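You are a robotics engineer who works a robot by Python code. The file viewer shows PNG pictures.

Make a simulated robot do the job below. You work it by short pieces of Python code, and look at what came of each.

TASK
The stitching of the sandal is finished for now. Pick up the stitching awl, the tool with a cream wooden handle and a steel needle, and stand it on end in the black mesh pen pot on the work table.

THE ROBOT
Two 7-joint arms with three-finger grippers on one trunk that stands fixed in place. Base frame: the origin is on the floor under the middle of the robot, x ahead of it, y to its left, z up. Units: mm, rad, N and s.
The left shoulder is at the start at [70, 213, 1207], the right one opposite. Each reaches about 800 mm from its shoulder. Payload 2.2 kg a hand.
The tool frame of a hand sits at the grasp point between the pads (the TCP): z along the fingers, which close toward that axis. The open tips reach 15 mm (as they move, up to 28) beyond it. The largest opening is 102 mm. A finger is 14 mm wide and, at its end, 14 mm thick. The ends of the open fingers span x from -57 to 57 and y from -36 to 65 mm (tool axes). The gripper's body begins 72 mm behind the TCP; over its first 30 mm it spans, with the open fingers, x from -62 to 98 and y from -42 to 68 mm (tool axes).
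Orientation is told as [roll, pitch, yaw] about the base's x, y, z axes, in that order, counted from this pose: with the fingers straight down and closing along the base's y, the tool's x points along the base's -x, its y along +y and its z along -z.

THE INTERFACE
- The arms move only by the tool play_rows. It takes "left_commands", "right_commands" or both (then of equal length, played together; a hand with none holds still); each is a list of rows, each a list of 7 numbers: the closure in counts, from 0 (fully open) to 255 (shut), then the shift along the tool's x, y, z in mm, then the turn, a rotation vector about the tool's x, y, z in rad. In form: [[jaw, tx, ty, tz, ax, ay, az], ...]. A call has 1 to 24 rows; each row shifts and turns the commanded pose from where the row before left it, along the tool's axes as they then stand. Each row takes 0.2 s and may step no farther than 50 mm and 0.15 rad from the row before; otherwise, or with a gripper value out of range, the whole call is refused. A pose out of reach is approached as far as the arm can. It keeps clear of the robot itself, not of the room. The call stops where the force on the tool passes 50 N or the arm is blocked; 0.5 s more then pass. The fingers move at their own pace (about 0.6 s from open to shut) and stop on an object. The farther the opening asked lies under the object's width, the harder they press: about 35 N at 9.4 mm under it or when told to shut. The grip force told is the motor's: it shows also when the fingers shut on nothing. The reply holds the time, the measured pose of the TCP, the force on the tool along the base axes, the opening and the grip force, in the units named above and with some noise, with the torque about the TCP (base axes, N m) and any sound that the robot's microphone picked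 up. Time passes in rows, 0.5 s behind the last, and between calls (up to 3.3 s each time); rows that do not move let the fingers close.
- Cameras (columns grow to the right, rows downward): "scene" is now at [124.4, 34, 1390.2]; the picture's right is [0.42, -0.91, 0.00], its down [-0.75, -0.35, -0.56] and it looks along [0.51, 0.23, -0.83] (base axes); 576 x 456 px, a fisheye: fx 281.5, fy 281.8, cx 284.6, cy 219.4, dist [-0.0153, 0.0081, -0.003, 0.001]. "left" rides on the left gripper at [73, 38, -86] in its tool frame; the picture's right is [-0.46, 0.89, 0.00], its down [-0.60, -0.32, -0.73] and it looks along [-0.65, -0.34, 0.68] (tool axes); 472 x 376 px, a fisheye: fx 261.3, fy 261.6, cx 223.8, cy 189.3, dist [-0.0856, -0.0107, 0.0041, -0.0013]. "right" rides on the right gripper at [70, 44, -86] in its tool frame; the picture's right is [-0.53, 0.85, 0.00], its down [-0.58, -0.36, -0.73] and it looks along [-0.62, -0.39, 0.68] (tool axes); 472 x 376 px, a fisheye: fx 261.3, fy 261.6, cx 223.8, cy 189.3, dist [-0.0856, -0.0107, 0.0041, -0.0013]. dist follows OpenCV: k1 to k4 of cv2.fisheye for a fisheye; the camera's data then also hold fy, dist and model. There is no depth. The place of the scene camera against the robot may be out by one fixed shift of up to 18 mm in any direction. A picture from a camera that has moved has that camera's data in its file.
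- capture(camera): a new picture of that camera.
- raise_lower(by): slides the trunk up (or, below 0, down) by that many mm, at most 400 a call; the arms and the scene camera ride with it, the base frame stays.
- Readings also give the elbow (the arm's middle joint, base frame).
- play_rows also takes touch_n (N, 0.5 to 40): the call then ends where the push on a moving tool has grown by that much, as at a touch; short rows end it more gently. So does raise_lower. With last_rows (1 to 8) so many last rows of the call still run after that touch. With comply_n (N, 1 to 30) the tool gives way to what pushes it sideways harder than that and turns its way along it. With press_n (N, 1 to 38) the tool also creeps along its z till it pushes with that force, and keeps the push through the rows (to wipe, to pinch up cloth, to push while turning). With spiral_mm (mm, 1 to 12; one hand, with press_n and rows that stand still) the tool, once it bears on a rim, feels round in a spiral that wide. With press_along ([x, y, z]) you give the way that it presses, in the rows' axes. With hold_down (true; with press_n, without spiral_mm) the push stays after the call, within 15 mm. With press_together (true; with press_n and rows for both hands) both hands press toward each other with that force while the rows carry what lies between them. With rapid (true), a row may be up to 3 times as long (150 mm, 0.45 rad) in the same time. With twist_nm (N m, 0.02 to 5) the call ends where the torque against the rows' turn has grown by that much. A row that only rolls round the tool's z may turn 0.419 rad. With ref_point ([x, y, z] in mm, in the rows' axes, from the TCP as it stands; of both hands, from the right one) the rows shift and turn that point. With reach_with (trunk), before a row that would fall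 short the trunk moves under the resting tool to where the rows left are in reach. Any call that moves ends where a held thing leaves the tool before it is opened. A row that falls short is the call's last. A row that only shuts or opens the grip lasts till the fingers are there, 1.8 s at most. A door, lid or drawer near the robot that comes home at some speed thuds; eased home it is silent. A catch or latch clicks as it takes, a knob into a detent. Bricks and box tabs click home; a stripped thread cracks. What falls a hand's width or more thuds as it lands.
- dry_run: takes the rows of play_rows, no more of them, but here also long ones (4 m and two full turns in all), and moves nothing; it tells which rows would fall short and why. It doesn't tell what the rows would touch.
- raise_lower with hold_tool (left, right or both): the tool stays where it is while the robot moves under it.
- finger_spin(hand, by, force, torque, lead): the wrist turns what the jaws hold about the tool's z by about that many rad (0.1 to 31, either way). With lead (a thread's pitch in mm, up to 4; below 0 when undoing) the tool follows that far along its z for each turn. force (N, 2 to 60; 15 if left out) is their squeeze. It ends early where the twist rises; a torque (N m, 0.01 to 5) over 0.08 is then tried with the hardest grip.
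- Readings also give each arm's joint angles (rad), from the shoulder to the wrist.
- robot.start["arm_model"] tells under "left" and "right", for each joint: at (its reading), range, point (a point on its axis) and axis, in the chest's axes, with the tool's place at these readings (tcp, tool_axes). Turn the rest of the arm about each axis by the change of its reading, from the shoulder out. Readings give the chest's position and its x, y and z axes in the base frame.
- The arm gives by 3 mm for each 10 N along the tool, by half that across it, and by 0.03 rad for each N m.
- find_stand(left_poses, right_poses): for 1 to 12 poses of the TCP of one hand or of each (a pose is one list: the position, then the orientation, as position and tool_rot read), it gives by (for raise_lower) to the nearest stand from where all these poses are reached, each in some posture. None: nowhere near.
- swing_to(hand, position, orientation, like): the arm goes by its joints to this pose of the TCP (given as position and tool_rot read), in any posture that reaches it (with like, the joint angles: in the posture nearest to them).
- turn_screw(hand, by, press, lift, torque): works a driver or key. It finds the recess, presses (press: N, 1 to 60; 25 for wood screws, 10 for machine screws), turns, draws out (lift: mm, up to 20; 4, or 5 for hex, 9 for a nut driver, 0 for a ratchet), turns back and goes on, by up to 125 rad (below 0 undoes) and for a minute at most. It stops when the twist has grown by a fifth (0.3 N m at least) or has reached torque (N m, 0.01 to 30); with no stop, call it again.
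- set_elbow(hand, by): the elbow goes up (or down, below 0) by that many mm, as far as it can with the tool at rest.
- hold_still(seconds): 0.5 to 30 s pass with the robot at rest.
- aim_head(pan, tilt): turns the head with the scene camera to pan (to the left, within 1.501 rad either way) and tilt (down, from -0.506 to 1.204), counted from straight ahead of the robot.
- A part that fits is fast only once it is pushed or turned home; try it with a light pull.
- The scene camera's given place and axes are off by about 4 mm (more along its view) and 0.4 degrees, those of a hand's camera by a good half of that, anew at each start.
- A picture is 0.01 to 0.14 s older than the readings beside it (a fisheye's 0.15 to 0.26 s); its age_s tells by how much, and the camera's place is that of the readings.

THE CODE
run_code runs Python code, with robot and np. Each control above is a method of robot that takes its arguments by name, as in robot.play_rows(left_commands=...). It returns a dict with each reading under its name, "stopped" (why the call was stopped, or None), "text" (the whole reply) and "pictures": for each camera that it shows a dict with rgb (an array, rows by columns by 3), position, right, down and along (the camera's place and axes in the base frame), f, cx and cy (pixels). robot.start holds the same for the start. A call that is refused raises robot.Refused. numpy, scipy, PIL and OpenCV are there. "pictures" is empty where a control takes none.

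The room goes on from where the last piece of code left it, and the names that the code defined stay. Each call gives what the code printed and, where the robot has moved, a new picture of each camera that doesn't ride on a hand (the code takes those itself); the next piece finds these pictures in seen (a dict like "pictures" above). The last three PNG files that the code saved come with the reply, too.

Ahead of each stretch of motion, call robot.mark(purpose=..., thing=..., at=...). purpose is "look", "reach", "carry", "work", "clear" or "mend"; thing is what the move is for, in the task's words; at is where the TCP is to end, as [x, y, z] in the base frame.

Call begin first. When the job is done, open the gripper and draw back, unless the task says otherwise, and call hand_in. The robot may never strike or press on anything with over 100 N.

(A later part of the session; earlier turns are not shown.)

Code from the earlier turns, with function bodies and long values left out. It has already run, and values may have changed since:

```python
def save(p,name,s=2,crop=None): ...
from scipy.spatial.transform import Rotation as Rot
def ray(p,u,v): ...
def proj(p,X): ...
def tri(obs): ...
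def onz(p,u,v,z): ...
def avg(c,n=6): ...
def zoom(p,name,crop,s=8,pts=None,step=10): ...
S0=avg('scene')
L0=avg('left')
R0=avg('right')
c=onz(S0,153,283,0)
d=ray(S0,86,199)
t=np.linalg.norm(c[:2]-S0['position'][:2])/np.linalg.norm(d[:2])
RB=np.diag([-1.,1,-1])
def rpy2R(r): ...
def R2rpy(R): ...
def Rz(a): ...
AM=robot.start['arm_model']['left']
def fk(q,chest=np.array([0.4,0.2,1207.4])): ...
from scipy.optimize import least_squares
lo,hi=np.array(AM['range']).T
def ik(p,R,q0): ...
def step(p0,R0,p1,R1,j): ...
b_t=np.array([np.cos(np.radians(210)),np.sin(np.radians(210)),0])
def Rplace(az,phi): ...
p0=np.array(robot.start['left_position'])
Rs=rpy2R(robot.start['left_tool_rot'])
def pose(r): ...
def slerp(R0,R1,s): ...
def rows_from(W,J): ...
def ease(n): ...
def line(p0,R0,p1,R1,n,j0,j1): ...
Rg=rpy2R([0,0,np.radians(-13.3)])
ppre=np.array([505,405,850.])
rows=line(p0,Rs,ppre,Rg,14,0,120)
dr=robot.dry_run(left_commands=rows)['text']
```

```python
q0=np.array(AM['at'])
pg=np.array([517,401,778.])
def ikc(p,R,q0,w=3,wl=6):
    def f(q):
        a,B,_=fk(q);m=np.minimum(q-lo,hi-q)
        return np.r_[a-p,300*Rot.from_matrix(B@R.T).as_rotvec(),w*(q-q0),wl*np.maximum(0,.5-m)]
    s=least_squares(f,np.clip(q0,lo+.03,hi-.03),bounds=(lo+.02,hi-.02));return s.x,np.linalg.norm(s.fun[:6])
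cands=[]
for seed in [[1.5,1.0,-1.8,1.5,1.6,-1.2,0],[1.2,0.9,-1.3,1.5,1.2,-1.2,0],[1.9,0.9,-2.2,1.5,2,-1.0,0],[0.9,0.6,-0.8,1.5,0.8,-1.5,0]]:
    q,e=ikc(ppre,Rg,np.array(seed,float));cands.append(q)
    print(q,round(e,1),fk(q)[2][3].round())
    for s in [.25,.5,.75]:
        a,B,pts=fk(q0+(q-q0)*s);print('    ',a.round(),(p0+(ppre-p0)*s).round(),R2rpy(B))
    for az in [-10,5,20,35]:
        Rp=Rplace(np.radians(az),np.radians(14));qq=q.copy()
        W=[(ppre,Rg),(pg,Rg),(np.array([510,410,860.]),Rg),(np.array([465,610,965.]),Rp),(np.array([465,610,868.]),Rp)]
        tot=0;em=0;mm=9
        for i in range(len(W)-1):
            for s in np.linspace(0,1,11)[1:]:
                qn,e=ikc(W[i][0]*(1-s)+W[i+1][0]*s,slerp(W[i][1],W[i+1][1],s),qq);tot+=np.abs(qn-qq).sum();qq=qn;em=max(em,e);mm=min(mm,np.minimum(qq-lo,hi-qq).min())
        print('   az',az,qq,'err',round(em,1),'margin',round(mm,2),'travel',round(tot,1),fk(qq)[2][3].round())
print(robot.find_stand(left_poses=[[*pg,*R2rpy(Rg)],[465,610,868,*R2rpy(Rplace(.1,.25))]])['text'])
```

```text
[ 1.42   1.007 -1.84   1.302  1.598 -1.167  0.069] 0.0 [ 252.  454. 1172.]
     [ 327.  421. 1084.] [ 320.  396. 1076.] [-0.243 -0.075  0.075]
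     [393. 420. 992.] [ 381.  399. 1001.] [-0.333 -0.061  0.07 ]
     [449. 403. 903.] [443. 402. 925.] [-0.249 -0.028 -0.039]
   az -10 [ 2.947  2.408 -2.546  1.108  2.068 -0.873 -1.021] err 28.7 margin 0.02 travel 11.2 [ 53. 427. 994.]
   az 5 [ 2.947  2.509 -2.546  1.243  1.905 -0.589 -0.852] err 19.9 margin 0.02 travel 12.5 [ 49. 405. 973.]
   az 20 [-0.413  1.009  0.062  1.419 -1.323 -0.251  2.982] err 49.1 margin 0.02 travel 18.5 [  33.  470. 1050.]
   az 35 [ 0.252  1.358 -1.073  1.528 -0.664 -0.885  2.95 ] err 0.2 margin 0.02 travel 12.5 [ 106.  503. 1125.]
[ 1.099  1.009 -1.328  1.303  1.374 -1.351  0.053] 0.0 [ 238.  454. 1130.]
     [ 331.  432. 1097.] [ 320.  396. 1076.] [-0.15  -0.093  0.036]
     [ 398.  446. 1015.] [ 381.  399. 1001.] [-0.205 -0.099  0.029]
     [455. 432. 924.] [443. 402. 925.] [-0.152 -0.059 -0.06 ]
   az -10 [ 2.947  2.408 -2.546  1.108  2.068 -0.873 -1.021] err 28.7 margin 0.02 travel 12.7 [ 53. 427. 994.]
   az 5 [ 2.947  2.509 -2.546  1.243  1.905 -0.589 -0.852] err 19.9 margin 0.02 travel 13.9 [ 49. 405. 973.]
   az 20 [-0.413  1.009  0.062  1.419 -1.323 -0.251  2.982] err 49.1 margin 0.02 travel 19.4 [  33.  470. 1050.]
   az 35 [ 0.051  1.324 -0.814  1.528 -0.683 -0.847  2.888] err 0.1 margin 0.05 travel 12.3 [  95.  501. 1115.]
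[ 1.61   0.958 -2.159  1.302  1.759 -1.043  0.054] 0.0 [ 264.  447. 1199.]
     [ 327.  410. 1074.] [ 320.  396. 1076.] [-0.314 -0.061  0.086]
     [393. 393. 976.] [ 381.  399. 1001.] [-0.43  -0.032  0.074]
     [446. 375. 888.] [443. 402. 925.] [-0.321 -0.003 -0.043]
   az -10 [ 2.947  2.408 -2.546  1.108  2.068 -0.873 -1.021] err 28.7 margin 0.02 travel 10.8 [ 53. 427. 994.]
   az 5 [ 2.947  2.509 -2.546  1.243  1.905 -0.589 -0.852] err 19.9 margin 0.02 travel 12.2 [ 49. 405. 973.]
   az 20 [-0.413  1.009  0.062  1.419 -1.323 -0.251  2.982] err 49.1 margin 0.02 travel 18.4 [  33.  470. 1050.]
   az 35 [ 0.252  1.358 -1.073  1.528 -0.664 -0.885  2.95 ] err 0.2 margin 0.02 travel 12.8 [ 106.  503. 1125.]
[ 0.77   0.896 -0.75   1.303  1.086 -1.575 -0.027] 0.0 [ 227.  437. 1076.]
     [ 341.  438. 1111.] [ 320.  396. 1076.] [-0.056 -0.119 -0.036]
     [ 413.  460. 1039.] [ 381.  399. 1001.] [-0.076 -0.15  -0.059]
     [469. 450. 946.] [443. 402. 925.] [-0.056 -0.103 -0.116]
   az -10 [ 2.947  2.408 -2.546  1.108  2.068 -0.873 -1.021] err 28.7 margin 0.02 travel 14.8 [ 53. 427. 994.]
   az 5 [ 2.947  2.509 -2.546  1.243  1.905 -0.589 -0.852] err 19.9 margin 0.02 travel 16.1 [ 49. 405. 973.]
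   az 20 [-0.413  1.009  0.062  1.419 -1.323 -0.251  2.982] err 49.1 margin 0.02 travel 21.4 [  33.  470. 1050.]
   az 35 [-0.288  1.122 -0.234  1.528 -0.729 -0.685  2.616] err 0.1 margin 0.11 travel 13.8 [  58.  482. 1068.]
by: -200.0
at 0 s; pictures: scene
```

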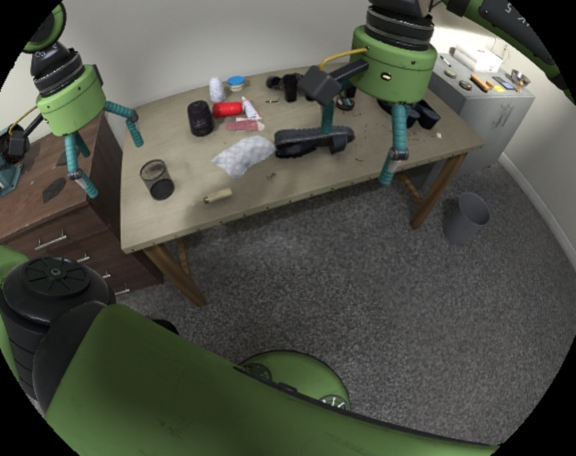

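```python
def sim(W,q,dz,n=10):
    off=np.array([0,0,dz]);tot=0;em=0;mm=9;out=[];mx=0
    for i in range(len(W)-1):
        for s in np.linspace(0,1,n+1)[1:]:
            qn,e=ikc(W[i][0]*(1-s)+W[i+1][0]*s-off,slerp(W[i][1],W[i+1][1],s),q);tot+=np.abs(qn-q).sum();mx=max(mx,np.abs(qn-q).max());q=qn;em=max(em,e);mm=min(mm,np.minimum(q-lo,hi-q).min())
        out.append(q)
    return out,dict(err=round(em,1),margin=round(mm,2),travel=round(tot,1),mx=round(mx,2))
for dz in [-150,-200,-250]:
    o,i=sim([(p0+[0,0,dz],Rs),(ppre,Rg),(pg,Rg),(np.array([510,410,860.]),Rg)],q0,dz)
    print(dz,o[1],{k:float(v) for k,v in i.items()},fk(o[1])[2][3].round()+[0,0,dz])
    for az in [-30,-15,0,15,30,45]:
        Rp=Rplace(np.radians(az),np.radians(14))
        o2,i=sim([(np.array([510,410,860.]),Rg),(np.array([465,610,965.]),Rp),(np.array([465,610,868.]),Rp)],o[-1],dz)
        print('   ',az,o2[0],o2[1],{k:float(v) for k,v in i.items()},fk(o2[1])[2][3].round()+[0,0,dz])
```

```text
-150 [-1.089  2.353  0.446  1.351  2.168 -0.964 -0.058] {'err': 0.1, 'margin': 0.06, 'travel': 6.2, 'mx': 0.2} [ 279.  419. 1137.]
    -30 [ 0.013  1.31   0.385  0.914  2.393 -1.31  -0.83 ] [ 0.167  1.153  0.24   0.739  2.321 -1.354 -1.038] {'err': 0.1, 'margin': 0.36, 'travel': 5.3, 'mx': 0.21} [117. 492. 947.]
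    -15 [-0.209  1.076  0.823  1.33   1.95  -1.071 -0.447] [-0.143  0.93   0.709  1.213  1.961 -1.056 -0.69 ] {'err': 0.0, 'margin': 0.37, 'travel': 4.7, 'mx': 0.18} [ 69. 466. 891.]
    0 [-0.273  0.944  0.901  1.627  1.546 -0.878 -0.043] [-0.23   0.779  0.795  1.523  1.602 -0.806 -0.325] {'err': 0.0, 'margin': 0.38, 'travel': 5.2, 'mx': 0.22} [ 44. 440. 858.]
    15 [-0.275  0.871  0.862  1.846  1.021 -0.812  0.46 ] [-0.313  0.732  0.74   1.744  1.06  -0.589  0.266] {'err': 0.1, 'margin': 0.39, 'travel': 6.4, 'mx': 0.25} [ 26. 429. 850.]
    30 [-0.198  0.837  0.735  1.985  0.497 -0.935  0.915] [-0.244  0.659  0.643  1.881  0.378 -0.684  0.866] {'err': 0.1, 'margin': 0.39, 'travel': 7.6, 'mx': 0.28} [ 38. 412. 831.]
    45 [-0.138  0.922  0.526  2.034  0.109 -1.157  1.332] [-0.203  0.738  0.441  1.929 -0.114 -0.928  1.408] {'err': 0.1, 'margin': 0.4, 'travel': 8.6, 'mx': 0.28} [ 52. 425. 842.]
-200 [-0.981  2.315  0.49   1.377  2.133 -1.095 -0.038] {'err': 0.1, 'margin': 0.17, 'travel': 5.7, 'mx': 0.18} [ 263.  426. 1105.]
    -30 [-0.006  1.404  0.41   0.929  2.44  -1.313 -0.752] [ 0.075  1.224  0.335  0.857  2.342 -1.327 -0.916] {'err': 0.2, 'margin': 0.41, 'travel': 4.7, 'mx': 0.29} [104. 500. 916.]
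    -15 [-0.2    1.158  0.871  1.34   1.937 -1.106 -0.341] [-0.175  0.995  0.771  1.29   1.941 -1.065 -0.554] {'err': 0.0, 'margin': 0.43, 'travel': 3.9, 'mx': 0.15} [ 65. 477. 859.]
    0 [-0.229  1.024  0.946  1.636  1.515 -0.961  0.063] [-0.229  0.843  0.853  1.591  1.54  -0.865 -0.168] {'err': 0.0, 'margin': 0.44, 'travel': 4.6, 'mx': 0.17} [ 47. 453. 824.]
    15 [-0.228  0.963  0.907  1.855  1.037 -0.922  0.523] [-0.282  0.785  0.809  1.81   1.022 -0.722  0.365] {'err': 0.0, 'margin': 0.44, 'travel': 5.8, 'mx': 0.19} [ 34. 441. 811.]
    30 [-0.185  0.966  0.777  1.994  0.571 -1.031  0.966] [-0.251  0.765  0.688  1.949  0.427 -0.806  0.928] {'err': 0.0, 'margin': 0.44, 'travel': 6.8, 'mx': 0.2} [ 41. 436. 803.]
    45 [-0.164  1.102  0.574  2.043  0.239 -1.238  1.402] [-0.246  0.912  0.472  1.997  0.003 -1.05   1.48 ] {'err': 0.0, 'margin': 0.43, 'travel': 7.5, 'mx': 0.23} [ 53. 460. 832.]
-250 [-0.899  2.288  0.557  1.371  2.108 -1.237 -0.029] {'err': 0.1, 'margin': 0.25, 'travel': 5.5, 'mx': 0.17} [ 250.  431. 1069.]
    -30 [-0.427  1.554  0.725  0.899  2.615 -1.302 -0.739] [ 0.042  1.296  0.401  0.915  2.349 -1.326 -0.809] {'err': 0.2, 'margin': 0.25, 'travel': 4.9, 'mx': 0.2} [100. 507. 888.]
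    -15 [-0.226  1.266  0.92   1.318  1.971 -1.124 -0.265] [-0.229  1.089  0.827  1.331  1.968 -1.06  -0.446] {'err': 0.0, 'margin': 0.43, 'travel': 3.5, 'mx': 0.13} [ 62. 491. 835.]
    0 [-0.223  1.135  0.988  1.616  1.531 -1.009  0.148] [-0.248  0.938  0.903  1.628  1.528 -0.902 -0.037] {'err': 0.0, 'margin': 0.44, 'travel': 4.2, 'mx': 0.14} [ 48. 470. 798.]
    15 [-0.22   1.086  0.952  1.835  1.08  -0.989  0.591] [-0.283  0.882  0.866  1.847  1.023 -0.811  0.471] {'err': 0.0, 'margin': 0.44, 'travel': 5.5, 'mx': 0.15} [ 40. 460. 784.]
    30 [-0.205  1.118  0.835  1.974  0.66  -1.093  1.027] [-0.278  0.901  0.743  1.986  0.493 -0.902  1.01 ] {'err': 0.0, 'margin': 0.44, 'travel': 6.3, 'mx': 0.16} [ 44. 462. 786.]
    45 [-0.233  1.277  0.676  2.022  0.379 -1.285  1.459] [-0.318  1.092  0.551  2.035  0.136 -1.138  1.553] {'err': 0.0, 'margin': 0.44, 'travel': 6.9, 'mx': 0.19} [ 54. 488. 831.]
at 0 s; pictures: none, as the robot has not moved
```

```python
robot.mark(purpose='reach',thing='stitching awl',at=[517,401,778])
r=robot.raise_lower(by=-200);print(r['text'])
S1=avg('scene');L1=avg('left');R1=avg('right')
K=np.array([[526,393,760],[467,447.6,760],[427,486,760],[447,606,754],[447,606,845]])
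for p,n in [(S1,'s.png'),(L1,'l.png')]:
    uv=proj(p,K);print(uv)
    a=np.maximum(uv.min(0)-35,0).astype(int);b=(uv.max(0)+35).astype(int)
    zoom(p,n,(a[0],a[1],b[0],b[1]),6,uv)
```

```text
time: 2.9
left_position: [257.1, 392.8, 950.8]
left_tool_rot: [0.001, -0.001, -0.002]
left_ft_force: [0.0, 0.2, 0.2]
left_ft_torque: [0.0, 0.01, -0.01]
left_opening: 100.2
left_gripper_force: 0.1
left_joint angles: [0.71, 2.143, -0.386, 2.244, 2.15, -1.599, 0.374]
left_elbow: [-9.1, 471.5, 1141.3]
right_position: [408.9, 62.3, 969.4]
right_tool_rot: [-0.001, 0.0, 0.001]
right_ft_force: [0.5, 0.9, 0.0]
right_ft_torque: [0.02, 0.0, 0.01]
right_opening: 99.8
right_gripper_force: 0.1
right_joint angles: [1.995, 0.07, -1.501, 1.461, -1.157, 1.707, -1.707]
right_elbow: [343.1, -203.5, 1131.4]
trunk travel left (down, up): [-544.0, 396.0]
chest position: [0.6, -0.4, 1006.5]
chest axes: [[1.0, 0.0, -0.0001], [0.0, 1.0, -0.0001], [0.0001, 0.0001, 1.0]]
head pan, tilt: [0.429, 0.977]
[[218.27  141.864]
 [186.455 151.931]
 [164.797 159.056]
 [139.435 145.364]
 [127.696 118.674]]
[[296.171 198.315]
 [318.957 164.031]
 [336.891 136.182]
 [400.632 121.654]
 [429.145 160.792]]
at 3 s; pictures: scene, s.png, l.png
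```

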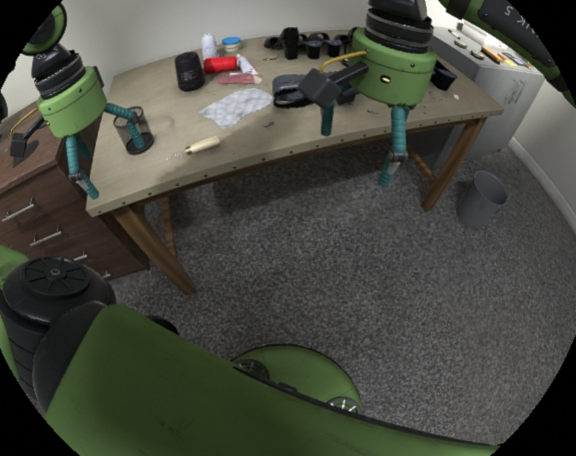

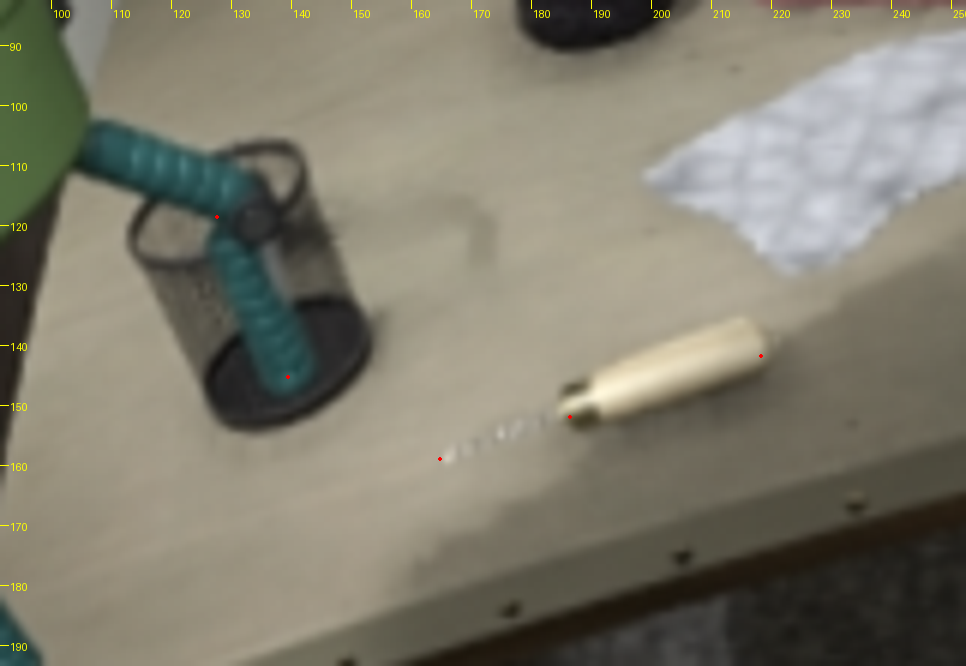

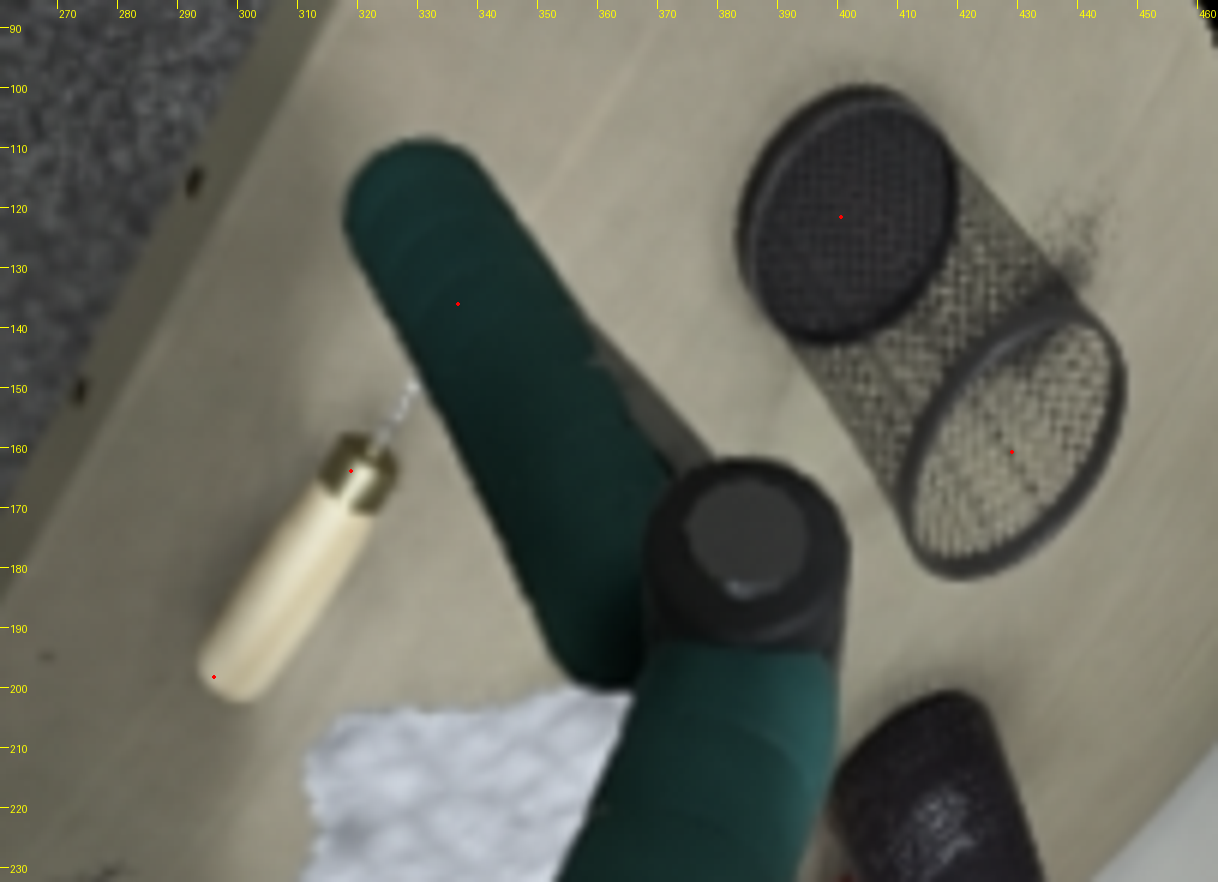

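```python
p,R=pose(r)
ppre=np.array([512,403,838.])
rows=line(p,R,ppre,Rg,12,0,120)
dr=robot.dry_run(left_commands=rows+[[120,0,0,30,0,0,0]]*2)['text'];print(dr)
if 'every row' in dr:
    robot.mark(purpose='reach',thing='stitching awl',at=[517,401,778])
    r=robot.play_rows(left_commands=rows);print(r['text'])
    L2=avg('left');save(L2,'l.png',2);S2=avg('scene')
    uv=proj(L2,K[:3]);print(uv)
    zoom(L2,'l2.png',(150,0,300,140),7,uv)
```

```text
every row is in reach
time: 5.8
left_position: [510.5, 404.8, 839.3]
left_tool_rot: [0.003, 0.003, -0.227]
left_ft_force: [-0.4, 0.2, -0.3]
left_ft_torque: [-0.01, -0.01, 0.0]
left_opening: 51.8
left_gripper_force: 0.0
left_joint angles: [-0.833, 2.306, 0.48, 1.382, 2.157, -1.234, -0.051]
left_elbow: [244.8, 427.2, 1126.5]
right_position: [408.8, 62.3, 969.0]
right_tool_rot: [-0.001, 0.0, 0.001]
right_ft_force: [0.1, -0.1, 0.1]
right_ft_torque: [0.01, -0.01, -0.01]
right_opening: 99.8
right_gripper_force: 0.0
right_joint angles: [1.995, 0.07, -1.501, 1.463, -1.157, 1.707, -1.707]
right_elbow: [344.2, -204.3, 1131.9]
left joints allow a turn about the tool's z of: [2.967, -3.142]
trunk travel left (down, up): [-544.0, 396.0]
chest position: [0.5, -0.5, 1006.1]
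chest axes: [[1.0, 0.0, 0.0], [0.0, 1.0, 0.0], [0.0, 0.0, 1.0]]
head pan, tilt: [0.429, 0.977]
[[222.548 119.222]
 [227.055  16.244]
 [232.195 -51.489]]
at 6 s; pictures: scene, l.png, l2.png
```

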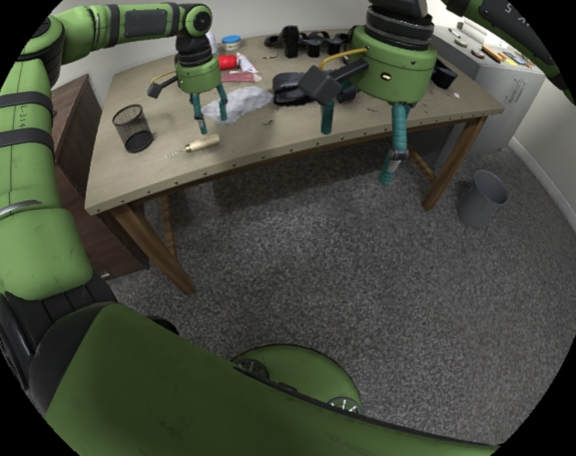

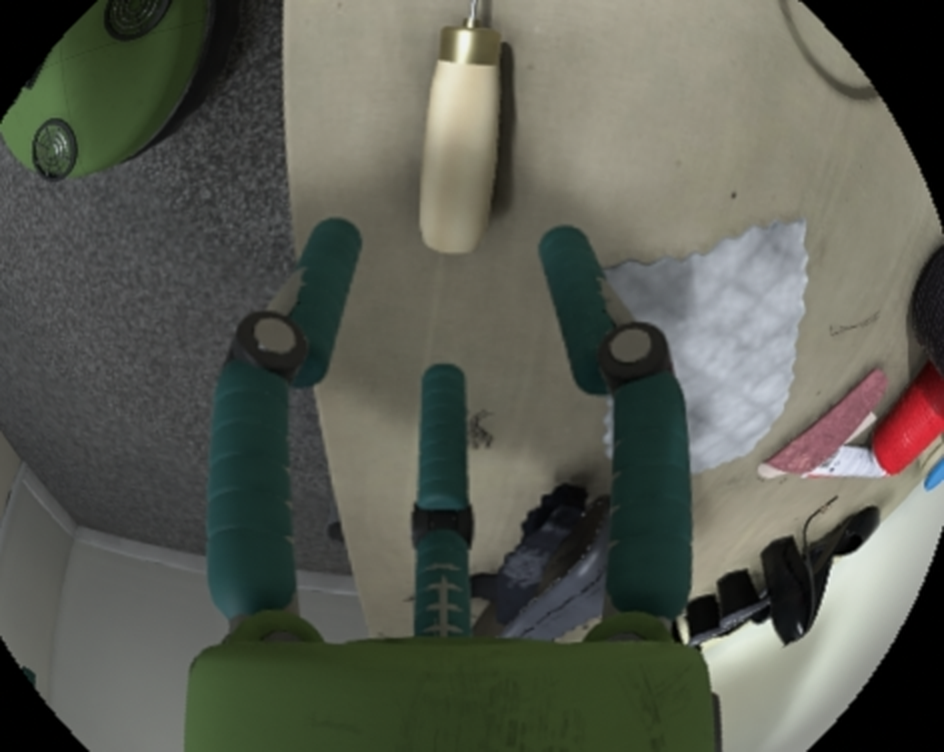

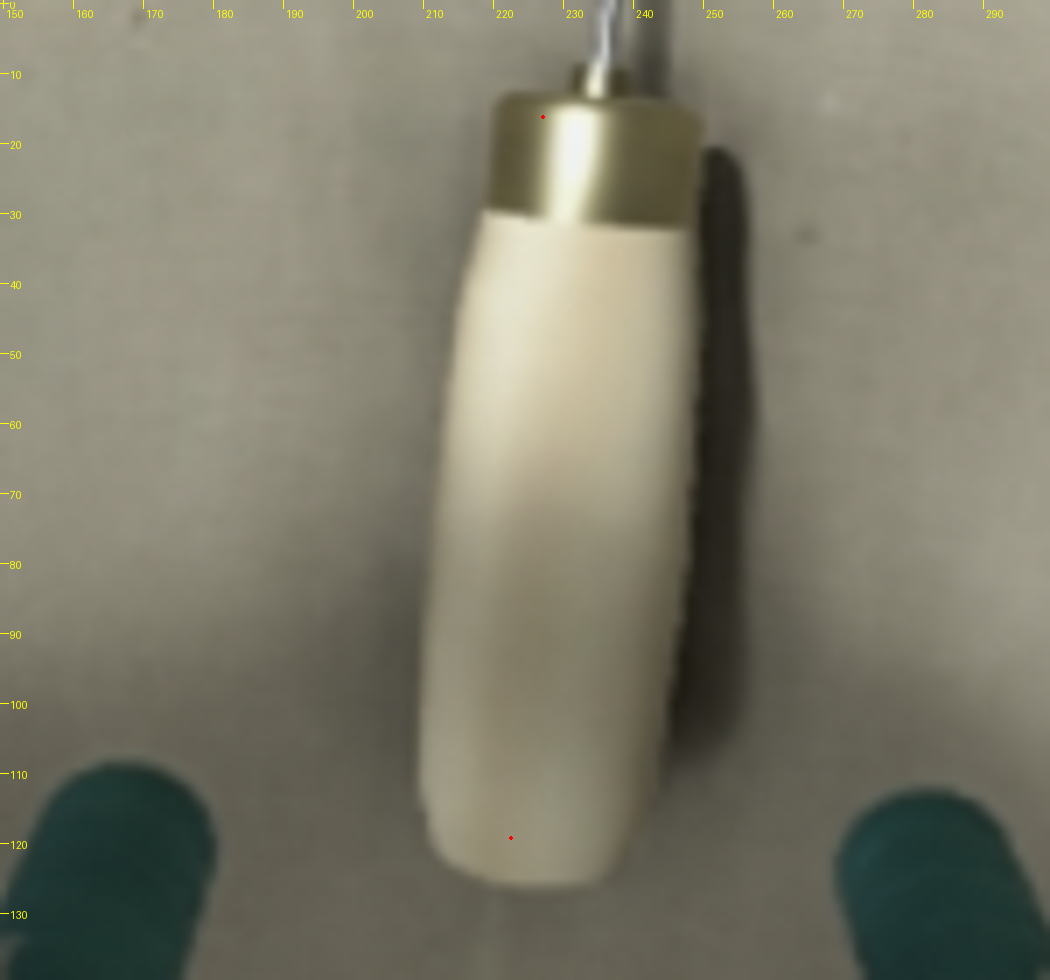

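```python
print('fer',tri([(L0,293.2,102),(L1,320.3,164.3),(L2,234.2,22.8)]))
print('fer12',tri([(L1,320.3,164.3),(L2,234.2,22.8)]))
X=onz(L2,366.7,97,749);print(X,proj(L1,X),proj(L0,X),proj(S2,X))
X=onz(L1,268.3,194.7,749);print(X,proj(L2,X),proj(L0,X),proj(S2,X))
X=onz(L2,240.5,214.5,749);print(X,proj(L1,X),proj(L0,X),proj(S2,X),proj(R1,X),proj(R0,X))
for z in [758,761]:
  for v,a,b in [(23,219.4,249.2),(50,213.8,249.4),(70,211.7,248.6),(90,210,246.8),(105,209.3,244.5),(118,210.5,239.8)]:
    A=onz(L2,a,v-1,z);B=onz(L2,b,v+1,z);print(z,v,(A+B)/2,np.linalg.norm(A-B).round(1))
  print('end',onz(L2,224,126,z+8))
zoom(L1,'l1.png',(230,140,350,290),6)
zoom(L2,'l2.png',(130,90,320,250),6)
zoom(S2,'s.png',(100,70,250,180),7)
```

```text
fer (array([473.386, 448.362, 753.598]), [2.2, 1.9, 1.4])
fer12 (array([474.084, 448.652, 754.819]), [1.2, 1.2])
[585.476 501.163 749.   ] [[354.972 193.923]] [[327.373 132.349]] [[198.943 122.925]]
[506.863 350.301 749.   ] [[167.954 127.358]] [[258.26  128.947]] [[229.358 154.515]]
[635.921 324.156 749.   ] [[277.434 235.172]] [[268.304 170.144]] [[264.715 126.148]] [[422.074 112.532]] [[374.247  67.939]]
758 23 [473.864 447.799 758.   ] 18.9
758 50 [488.221 433.45  758.   ] 23.3
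758 70 [499.286 422.872 758.   ] 25.0
758 90 [510.634 411.717 758.   ] 25.9
758 105 [519.47  402.824 758.   ] 25.6
758 118 [527.295 394.452 758.   ] 22.0
end [528.378 392.335 766.   ]
761 23 [473.435 448.009 761.   ] 18.5
761 50 [487.537 433.916 761.   ] 22.9
761 70 [498.405 423.527 761.   ] 24.6
761 90 [509.551 412.57  761.   ] 25.4
761 105 [518.229 403.836 761.   ] 25.2
761 118 [525.915 395.613 761.   ] 21.6
end [526.908 393.593 769.   ]
at 6 s; pictures: l1.png, l2.png, s.png
```

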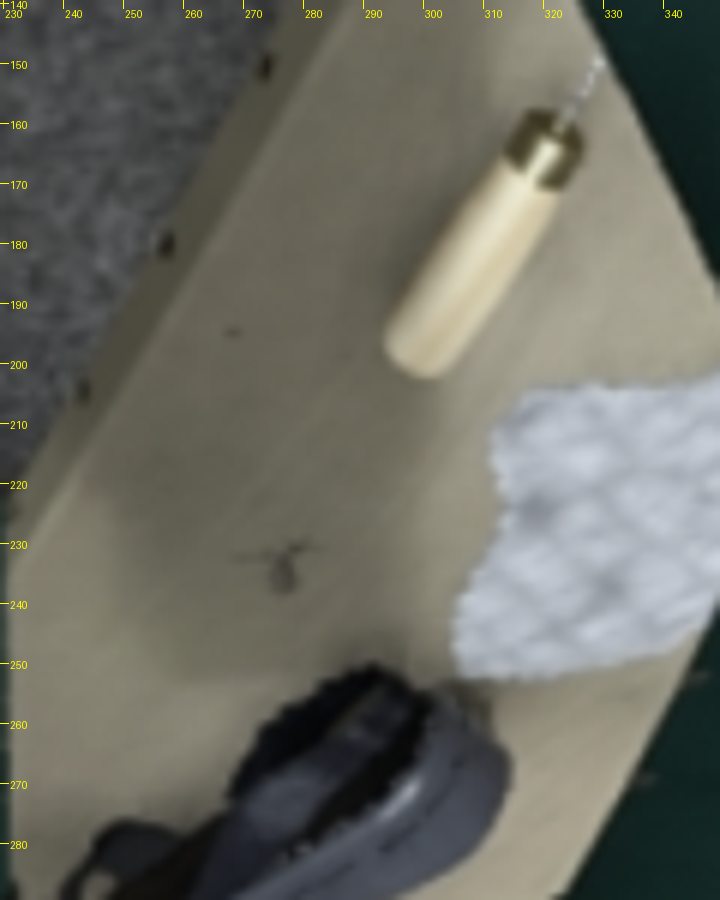

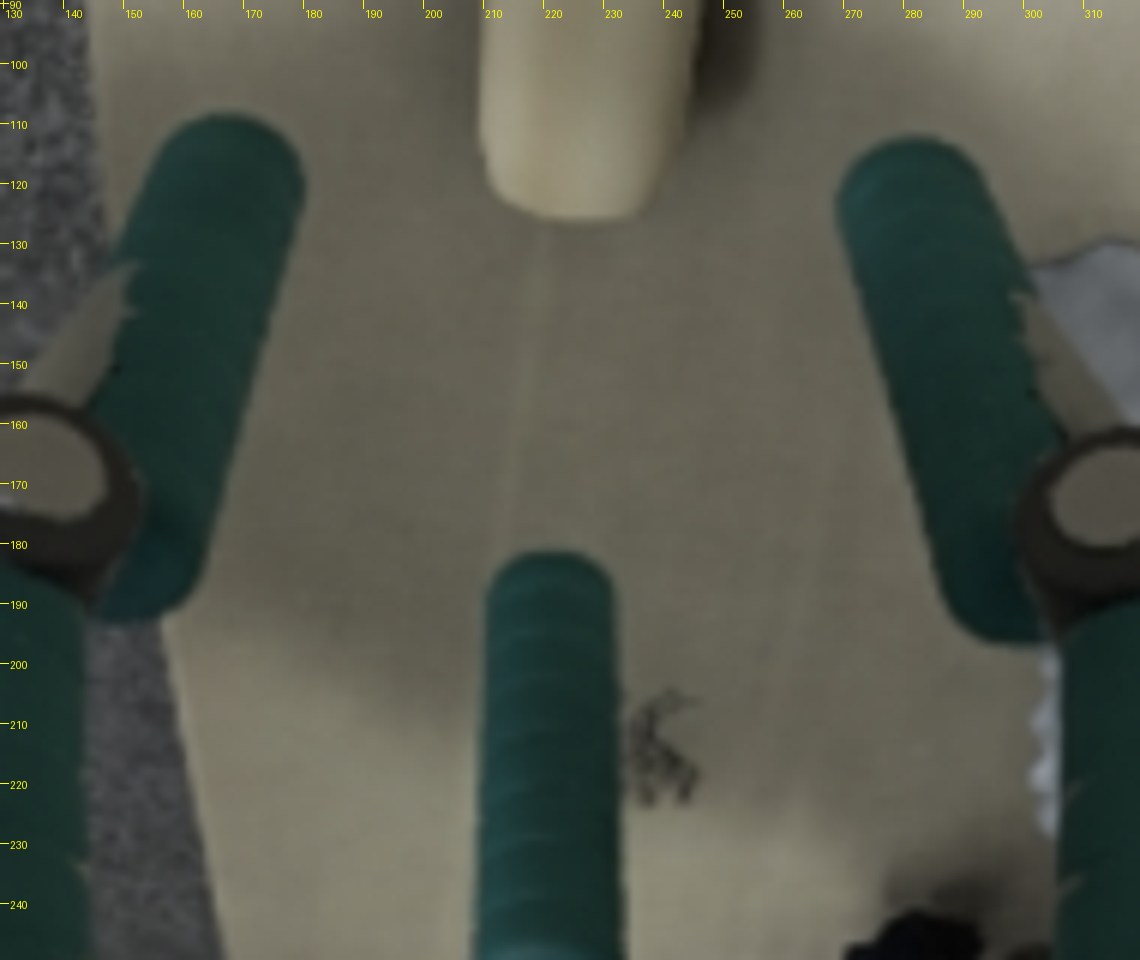

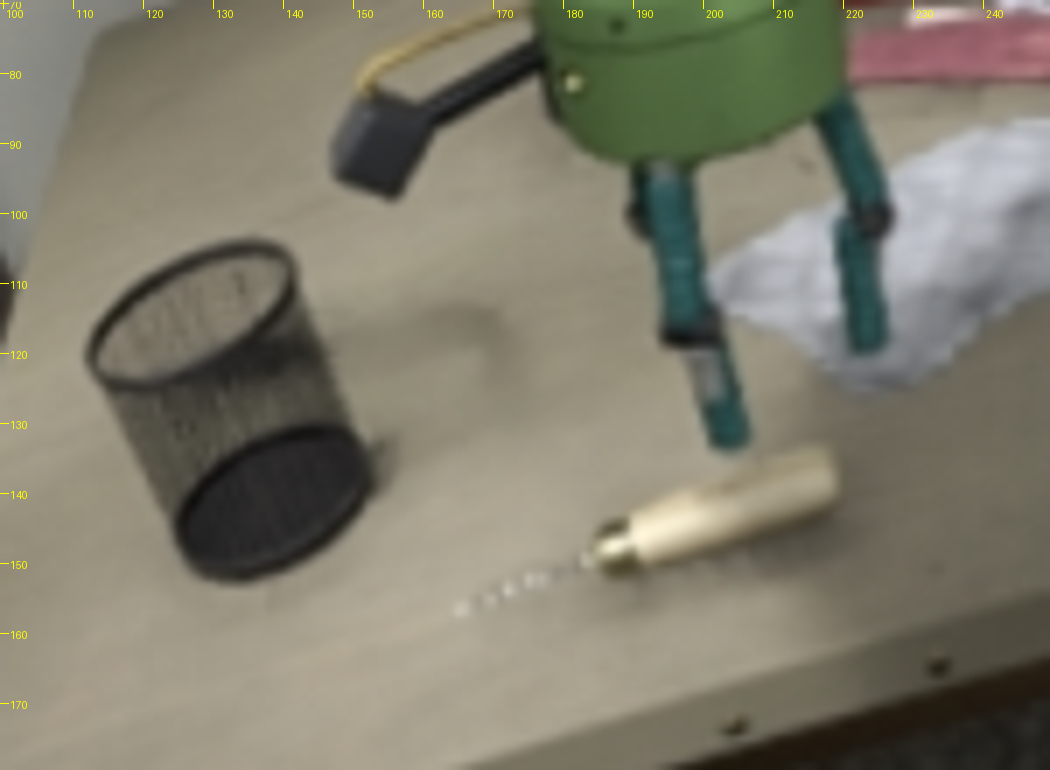

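```python
L3=avg('left',10);S3=avg('scene',10);R3=avg('right',10)
rr=robot.capture(camera='left');print(rr['text'])
for a,b in [(L2,L3),(S1,S2),(S2,S3)]: print(a['position'],b['position'],a['along'],b['along'])
zoom(L3,'l2.png',(190,0,290,140),7)
save(R3,'r.png',2)
print('scrap',tri([(L0,265.8,169.7),(R0,372.3,68),(L2,240.5,214.5)]))
p,R=pose(r)
for uv,ang in [((167,121.5),-30),((281.8,125),90),((221.2,191.5),210)]:
    d=R.T@ray(L2,*uv);c=R.T@(L2['position']-p);tgt=33*np.array([np.cos(np.radians(ang)),np.sin(np.radians(ang))])
    t=(tgt-c[:2])@d[:2]/(d[:2]@d[:2]);print(c+t*d,tgt)
```

```text
taken
[449.8 459.6 926.4] [449.8 459.6 926.4] [ 0.553 -0.475 -0.685] [ 0.553 -0.475 -0.685]
[ 124.5   34.1 1190.7] [ 124.4   33.9 1190.3] [ 0.508  0.233 -0.829] [ 0.508  0.233 -0.829]
[ 124.4   33.9 1190.3] [ 124.4   33.9 1190.3] [ 0.508  0.233 -0.829] [ 0.508  0.233 -0.829]
scrap (array([637.597, 319.85 , 744.553]), [2.7, 0.9, 2.7])
[ 26.536 -14.815  19.087] [ 28.579 -16.5  ]
[-0.064 33.733 17.535] [ 0. 33.]
[-29.431 -14.929  18.829] [-28.579 -16.5  ]
at 6 s; pictures: l2.png, r.png
```

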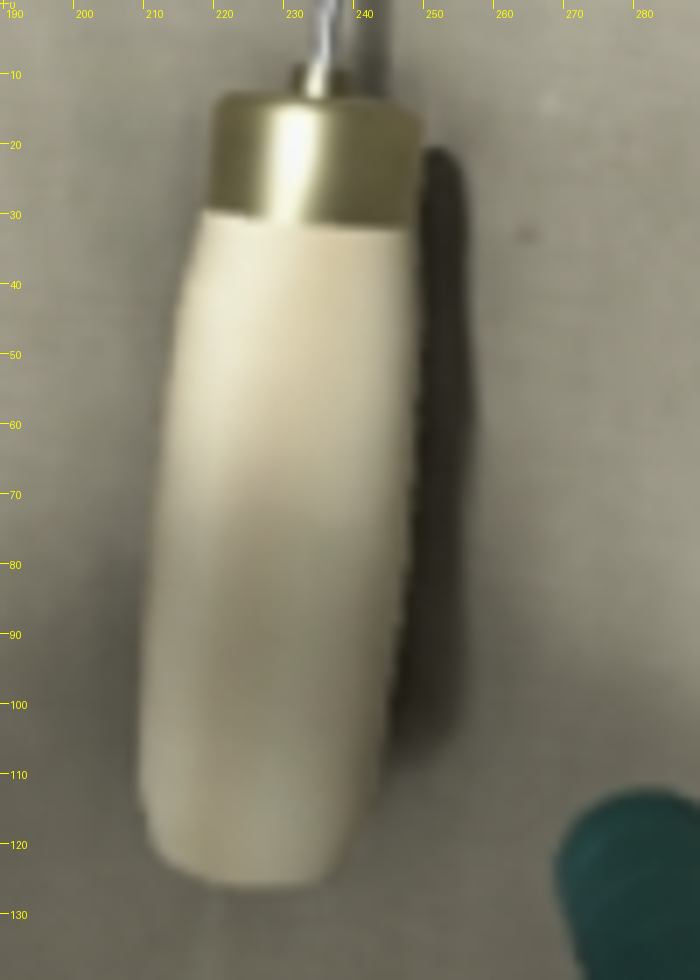

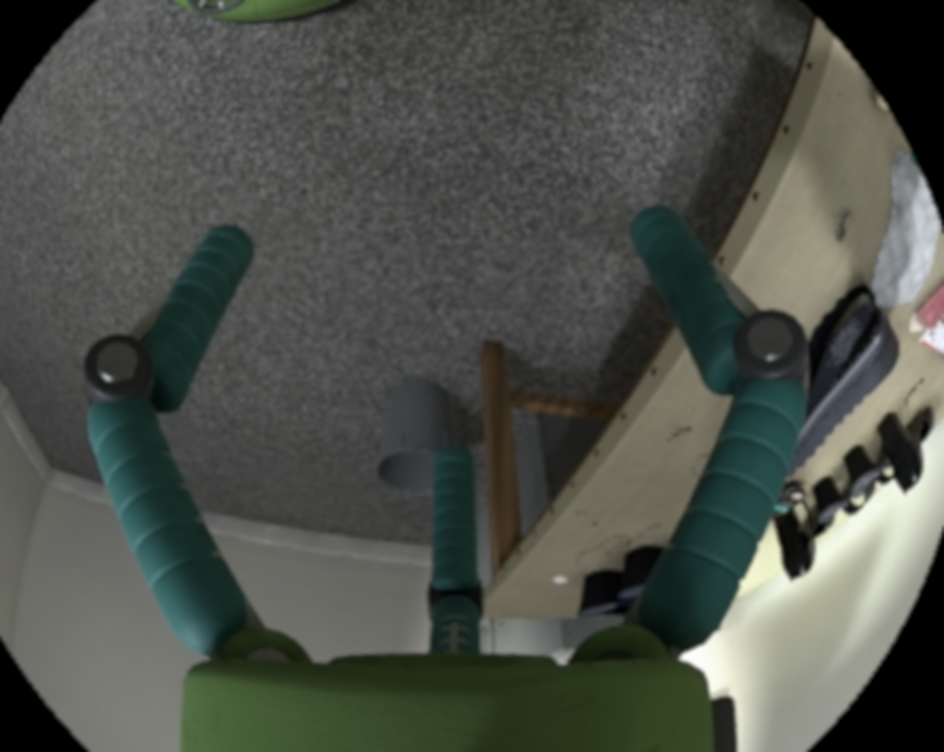

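```python
V=dict(S0=S0,S2=S2,L0=L0,L1=L1,L2=L3,R0=R0,R3=R3)
F=dict(
 scrap=dict(S0=(271.3,175.2),L0=(265.8,169.7),R0=(372.3,68),L1=(276.7,234),L2=(240.5,214.5),R3=(421.5,112.5)),
 spot=dict(L1=(268.3,194.7),L0=(256.9,129.3),S2=(233.3,150.5),R0=(363,17.7)),
 thread=dict(S0=(265.5,101.2),L0=(352.5,217),R0=(434,145)),
 fer=dict(S0=(205.8,199.3),L0=(293.2,102),L1=(320.3,164.3),L2=(234.2,22.8),S2=(187.3,147.7)),
 tip=dict(L0=(303.5,80.5),S2=(164.3,156.8)),
 tube=dict(S0=(261,118),L0=(339.5,203.7),R0=(427,124.3)),
 cloth=dict(S0=(211,160.3),S2=(198.5,110.2),L2=(402.5,110)),
 n1=dict(L0=(270.8,68.2),L1=(273.7,150.5),S0=(197.8,229.3)),
 n2=dict(L0=(258.7,94.7),L1=(257.2,180.3),S0=(220.5,221.7),S2=(204.7,173.2)),
 n3=dict(L0=(248.6,119),L1=(243.3,204.8),S0=(243.8,214.4),S2=(233.5,164.7),R0=(351.2,9.7)),
 n4=dict(L0=(238.2,142.7),S0=(266.8,207.3),R0=(343,32.5)),
 n5=dict(L0=(229.3,162.2),S0=(289.5,200.8),R0=(333.6,56.7)))
names=list(F);X0=np.array([tri([(V[v],*uv) for v,uv in F[n].items()])[0] for n in names])
def zz(x,y,c,s): return (c[0]+x/s-.5,c[1]+y/s-.5)
RIM=dict(S0=[zz(*a,(125,145),10) for a in [(158,280),(200,208),(270,163),(335,152),(390,178),(402,225),(368,292),(310,335),(245,354),(180,337)]],
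 S2=[zz(*a,(100,70),7) for a in [(92,357),(120,308),(180,266),(255,245),(293,272),(268,322),(205,367),(135,386)]],
 L0=[zz(*a,(265,45),8) for a in [(742,365),(765,290),(815,243),(870,222),(940,245),(990,340),(972,435),(920,490),(858,507),(775,465)]],
 L1=[zz(*a,(261,86),6) for a in [(908,495),(935,410),(1000,338),(1070,312),(1118,380),(1095,470),(1030,547),(960,571)]])
def ftip(P,R,d,z,ang): return P+R@np.array([d*np.cos(np.radians(ang)),d*np.sin(np.radians(ang)),z])
vk=list(V)
def cams(x):
    out={}
    for i,v in enumerate(vk):
        p=dict(V[v]);m=x['SLR'.index(v[0])*6:][:6];e=x[18+6*i:][:6]
        M=np.c_[p['right'],p['down'],p['along']]
        p['position']=p['position']+M@m[:3]+e[:3];M=M@Rot.from_rotvec((m[3:]+e[3:])/1000).as_matrix()
        p['right'],p['down'],p['along']=M.T;out[v]=p
    return out
nc=18+6*len(vk)
sig=np.r_[[9,9,9,7,7,7],[2,2,3,4,4,4]*2,np.concatenate([[.7,.7,5 if v=='L1' else .7,1.5,1.5,1.5] for v in vk])]
P2,RR2=pose(r)
def res(x):
    C=cams(x);X=x[nc:nc+3*len(names)].reshape(-1,3);cx,cy,cz,rad,zt,zf=x[-6:]
    o=[x[:nc]/sig]
    for i,n in enumerate(names):
        for v,uv in F[n].items(): o.append((proj(C[v],X[i])[0]-uv)/(1. if n in('scrap','cloth','tip') else .5))
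    for v in RIM:
        for uv in RIM[v]: o.append([(np.linalg.norm(onz(C[v],*uv,cz)[:2]-[cx,cy])-rad)/1.5])
    o.append((X[:3,2]-zt)/1.)
    for v,uv,a in [('L2',(167,121.5),-30),('L2',(281.8,125),90),('L2',(221.2,191.5),210),('S2',(203.3,130.7),-30),('S2',(223.2,117.2),210)]:
        o.append((proj(C[v],ftip(P2,RR2,33,zf,a))[0]-uv)/1.2)
    for v,uv,a in [('S0',(138,142),210),('S0',(92.7,192.5),-30),('L0',(331,121.7),90)]:
        o.append((proj(C[v],ftip(p0,Rs,57.3,8,a))[0]-uv)/1.5)
    return np.concatenate(o)
s=least_squares(res,np.r_[np.zeros(nc),X0.ravel(),447,606,845,38,747,19],loss='soft_l1')
x=s.x;C=cams(x);sd=np.sqrt(np.diag(np.linalg.inv(s.jac.T@s.jac)))
print('rms',np.sqrt(np.mean(s.fun**2)),np.abs(s.fun).max());print(x[:18].reshape(3,6));print(x[18:nc].reshape(-1,6))
for n,X in zip(names,x[nc:-6].reshape(-1,3)):print(n,X)
print('pot,rad,table,zf',x[-6:],sd[-6:])
XB=x.copy()
```

```text
rms 4.308667395855894 26.855716427475613
[[-13.936 -10.17   14.471 -17.961   7.376  -2.318]
 [ -0.415   1.296  -4.759  -2.921  -2.066  -0.046]
 [  0.23    0.075  -1.013  -0.009   0.601   3.741]]
[[-0.1   -0.012  0.143  0.063 -0.227  0.161]
 [ 0.137  0.079 -0.159 -0.373  0.481 -0.265]
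 [ 0.175 -0.016  0.787 -0.807  0.142 -1.518]
 [ 0.463  0.187 -4.569 -0.191 -0.035  1.842]
 [-1.33  -0.066 -0.283  0.614 -0.375 -0.103]
 [-0.016  0.16   0.121  0.043  0.387  0.483]
 [ 0.004 -0.117 -0.077 -0.044 -0.297 -0.076]]
scrap [636.167 321.565 749.49 ]
spot [508.481 347.889 749.344]
thread [992.602 524.915 749.62 ]
fer [470.475 448.5   759.898]
tip [425.847 485.579 762.125]
tube [878.22  484.307 754.59 ]
cloth [625.26  538.4   743.559]
n1 [375.185 399.653 802.854]
n2 [420.889 362.919 769.938]
n3 [469.273 320.244 768.351]
n4 [533.865 285.679 735.269]
n5 [582.338 237.287 733.517]
pot,rad,table,zf [450.508 610.04  842.996  39.274 749.485  18.408] [2.123 2.25  3.014 0.394 3.108 1.971]
at 6 s; pictures: none, as the robot has not moved
```

```python
F.update(n1=dict(L0=(270.8,68.2),L1=(273.7,150.5),S0=(175.3,235.5)),
 n2=dict(L0=(258.7,94.7),L1=(257.2,180.3),S0=(197.8,229.3)),
 n3=dict(L0=(248.6,119),L1=(243.3,204.8),S0=(220.5,221.7),S2=(204.7,173.2),R0=(351.2,9.7)),
 n4=dict(L0=(238.2,142.7),S0=(243.8,214.4),S2=(233.5,164.7),R0=(343,32.5)),
 n5=dict(L0=(229.3,162.2),S0=(266.8,207.3),R0=(333.6,56.7)))
X0=np.array([tri([(V[v],*uv) for v,uv in F[n].items()])[0] for n in names])
s=least_squares(res,np.r_[np.zeros(nc),X0.ravel(),447,606,845,38,747,19],loss='soft_l1')
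x=s.x;C=cams(x);sd=np.sqrt(np.diag(np.linalg.inv(s.jac.T@s.jac)))
print('rms',np.sqrt(np.mean(s.fun**2)),np.abs(s.fun).max());print(x[:18].reshape(3,6));print(x[18:nc].reshape(-1,6))
for n,X in zip(names,x[nc:-6].reshape(-1,3)):print(n,X)
print('pot,rad,table,zf',x[-6:],sd[-6:])
XB=x.copy();z=x[nc:-6].reshape(-1,3)[3,2]
for v,a,b in [(23,219.4,249.2),(50,213.8,249.4),(70,211.7,248.6),(90,210,246.8),(105,209.3,244.5),(118,210.5,239.8)]:
    A=onz(C['L2'],a,v-1,z);B=onz(C['L2'],b,v+1,z);print(v,(A+B)/2,np.linalg.norm(A-B).round(1))
print('end',onz(C['L2'],224,126,z+8),onz(C['S2'],218.6,137.3,z),onz(C['S0'],230.7,190.8,z),onz(C['R0'],384,21,z))
print('pot base',onz(C['L0'],354.3,71.9,x[-2]+3),onz(C['S2'],138.7,141.3,x[-2]+3),onz(C['L1'],401.8,121.3,x[-2]+3))
```

```text
rms 6.326610279826783 34.13582029511167
[[ -1.244 -26.758  14.527 -25.556  -2.616 -35.018]
 [ -1.549   2.257  -6.896  -1.011  -0.193   1.6  ]
 [  1.652  -0.558 -19.697  23.748  -5.449  21.217]]
[[ 0.028  0.317  0.343  0.802 -1.062  0.011]
 [ 0.031 -0.272 -0.357 -1.384  0.873 -0.334]
 [-0.247 -0.141  0.334  0.513  0.471 -0.646]
 [ 0.263  0.171 -6.393 -1.002 -0.165  0.889]
 [-0.107 -0.15   0.012  0.213 -0.319  0.038]
 [-0.122  0.353  0.068  0.796 -0.268  0.495]
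 [ 0.066 -0.097 -0.005 -0.149 -0.191  0.083]]
scrap [622.496 330.807 764.255]
spot [497.175 350.786 764.47 ]
thread [971.719 527.618 764.655]
fer [471.027 448.386 758.315]
tip [427.718 486.875 760.138]
tube [855.84  484.341 773.348]
cloth [620.741 536.801 750.819]
n1 [326.342 408.088 861.262]
n2 [369.64  375.814 845.247]
n3 [417.792 338.446 827.517]
n4 [473.18  313.547 778.41 ]
n5 [557.257 249.146 759.577]
pot,rad,table,zf [450.272 612.014 842.15   39.315 764.46   15.897] [2.623 2.31  4.225 0.432 5.192 2.294]
23 [471.164 448.295 758.315] 19.6
50 [486.022 433.403 758.315] 24.2
70 [497.475 422.421 758.315] 25.9
90 [509.223 410.839 758.315] 26.9
105 [518.37  401.606 758.315] 26.5
118 [526.472 392.913 758.315] 22.8
end [527.724 390.592 766.315] [537.935 404.934 758.315] [536.328 402.5   758.315] [516.2   425.189 758.315]
pot base [440.561 605.173 767.46 ] [438.829 590.771 767.46 ] [432.774 600.809 767.46 ]
at 6 s; pictures: none, as the robot has not moved
```

```python
for n in ['n1','n2','n3','n4','n5']:
    for k in ['S0','S2']: F[n].pop(k,None)
X0=np.array([tri([(V[v],*uv) for v,uv in F[n].items()])[0] for n in names])
s=least_squares(res,np.r_[np.zeros(nc),X0.ravel(),447,606,845,38,747,19],loss='soft_l1')
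x=s.x;C=cams(x);sd=np.sqrt(np.diag(np.linalg.inv(s.jac.T@s.jac)))
print('rms',np.sqrt(np.mean(s.fun**2)),np.abs(s.fun).max());print(x[:18].reshape(3,6));print(x[18:nc].reshape(-1,6))
for n,X in zip(names,x[nc:-6].reshape(-1,3)):print(n,X)
print('pot,rad,table,zf',x[-6:],sd[-6:])
XB=x.copy();z=x[nc:-6].reshape(-1,3)[3,2]
for v,a,b in [(23,219.4,249.2),(50,213.8,249.4),(70,211.7,248.6),(90,210,246.8),(105,209.3,244.5),(118,210.5,239.8)]:
    A=onz(C['L2'],a,v-1,z);B=onz(C['L2'],b,v+1,z);print(v,(A+B)/2,np.linalg.norm(A-B).round(1))
print('end',onz(C['L2'],224,126,z+8),onz(C['S2'],218.6,137.3,z),onz(C['S0'],230.7,190.8,z),onz(C['R0'],384,21,z))
print('pot base',onz(C['L0'],354.3,71.9,x[-2]+3),onz(C['S2'],138.7,141.3,x[-2]+3),onz(C['L1'],401.8,121.3,x[-2]+3))
```

```text
rms 3.7570710083909797 33.78869325562829
[[ -9.639  -6.248  10.953 -14.595   2.211   1.387]
 [ -0.485   1.649  -5.638  -4.911  -2.022  -1.257]
 [  1.267   0.287  -0.215   0.471   0.35    6.406]]
[[ 0.022  0.058  0.113  0.146 -0.126  0.188]
 [ 0.006 -0.001 -0.131 -0.455  0.225 -0.124]
 [-0.065 -0.026  0.708 -0.423  0.774 -0.744]
 [ 1.327  0.16  -2.568 -0.572 -0.699  0.62 ]
 [-1.22  -0.044 -0.253  0.536 -0.315 -0.075]
 [ 0.095  0.218  0.12   0.08   0.336  0.63 ]
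 [-0.011 -0.107 -0.086 -0.014 -0.284 -0.104]]
scrap [636.739 321.407 750.711]
spot [509.793 347.866 750.555]
thread [994.482 525.342 750.745]
fer [470.306 448.471 761.548]
tip [425.474 485.716 763.227]
tube [880.577 484.939 754.946]
cloth [624.343 538.056 745.466]
n1 [320.912 409.486 873.99 ]
n2 [369.188 376.718 851.504]
n3 [475.114 315.875 782.437]
n4 [535.235 285.632 735.611]
n5 [583.17  237.457 734.536]
pot,rad,table,zf [448.968 608.998 846.538  39.377 750.67   17.543] [1.9   1.973 2.684 0.381 2.946 2.016]
23 [470.532 448.395 761.548] 19.0
50 [485.015 433.903 761.548] 23.5
70 [496.187 423.209 761.548] 25.2
90 [507.655 411.923 761.548] 26.2
105 [516.591 402.919 761.548] 25.9
118 [524.512 394.438 761.548] 22.2
end [525.638 392.299 769.548] [527.837 398.386 761.548] [526.589 397.908 761.548] [525.945 399.497 761.548]
pot base [449.855 608.371 753.67 ] [450.555 612.606 753.67 ] [449.707 609.883 753.67 ]
at 6 s; pictures: none, as the robot has not moved
```

```python
for n in ['n1','n2','n3']: F.pop(n)
names=list(F)
X0=np.array([tri([(V[v],*uv) for v,uv in F[n].items()])[0] for n in names])
s=least_squares(res,np.r_[np.zeros(nc),X0.ravel(),447,606,845,38,747,19],loss='soft_l1')
x=s.x;C=cams(x);sd=np.sqrt(np.diag(np.linalg.inv(s.jac.T@s.jac)))
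print('rms',np.sqrt(np.mean(s.fun**2)),np.abs(s.fun).max());print(x[:18].reshape(3,6))
for n,X in zip(names,x[nc:-6].reshape(-1,3)):print(n,X)
print('pot,rad,table,zf',x[-6:],sd[-6:])
XB=x.copy();z=x[nc:-6].reshape(-1,3)[3,2]
for v,a,b in [(23,219.4,249.2),(50,213.8,249.4),(70,211.7,248.6),(90,210,246.8),(105,209.3,244.5),(118,210.5,239.8)]:
    A=onz(C['L2'],a,v-1,z);B=onz(C['L2'],b,v+1,z);print(v,(A+B)/2,np.linalg.norm(A-B).round(1))
print('end',onz(C['L2'],224,126,z+8),onz(C['S2'],218.6,137.3,z),onz(C['S0'],230.7,190.8,z),onz(C['R0'],384,21,z))
print('pot base',onz(C['L0'],354.3,71.9,x[-2]+3),onz(C['S2'],138.7,141.3,x[-2]+3),onz(C['L1'],401.8,121.3,x[-2]+3))
```

```text
rms 0.5009700800780419 1.994706039528934
[[ -8.274  -5.392  10.285 -13.963   0.206   3.593]
 [ -0.894   1.485  -4.834  -2.991  -0.211   1.453]
 [  0.544   0.475   0.11   -1.094   1.392   5.04 ]]
scrap [637.139 321.259 749.851]
spot [510.028 347.628 749.812]
thread [996.607 526.779 749.786]
fer [470.41  448.589 761.746]
tip [426.916 488.029 761.42 ]
tube [884.269 487.024 752.207]
cloth [624.032 537.821 746.044]
n4 [538.088 286.638 730.048]
n5 [586.705 238.064 728.571]
pot,rad,table,zf [449.759 610.195 846.735  39.526 749.816  17.89 ] [1.847 1.738 2.588 0.362 2.818 1.912]
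23 [470.657 448.497 761.746] 18.9
50 [485.057 434.072 761.746] 23.4
70 [496.162 423.432 761.746] 25.1
90 [507.555 412.205 761.746] 26.0
105 [516.43  403.253 761.746] 25.7
118 [524.292 394.822 761.746] 22.1
end [525.378 392.685 769.746] [527.786 398.1   761.746] [526.659 398.193 761.746] [525.955 398.208 761.746]
pot base [451.155 610.901 752.816] [451.82  614.942 752.816] [451.213 611.071 752.816]
at 6 s; pictures: none, as the robot has not moved
```

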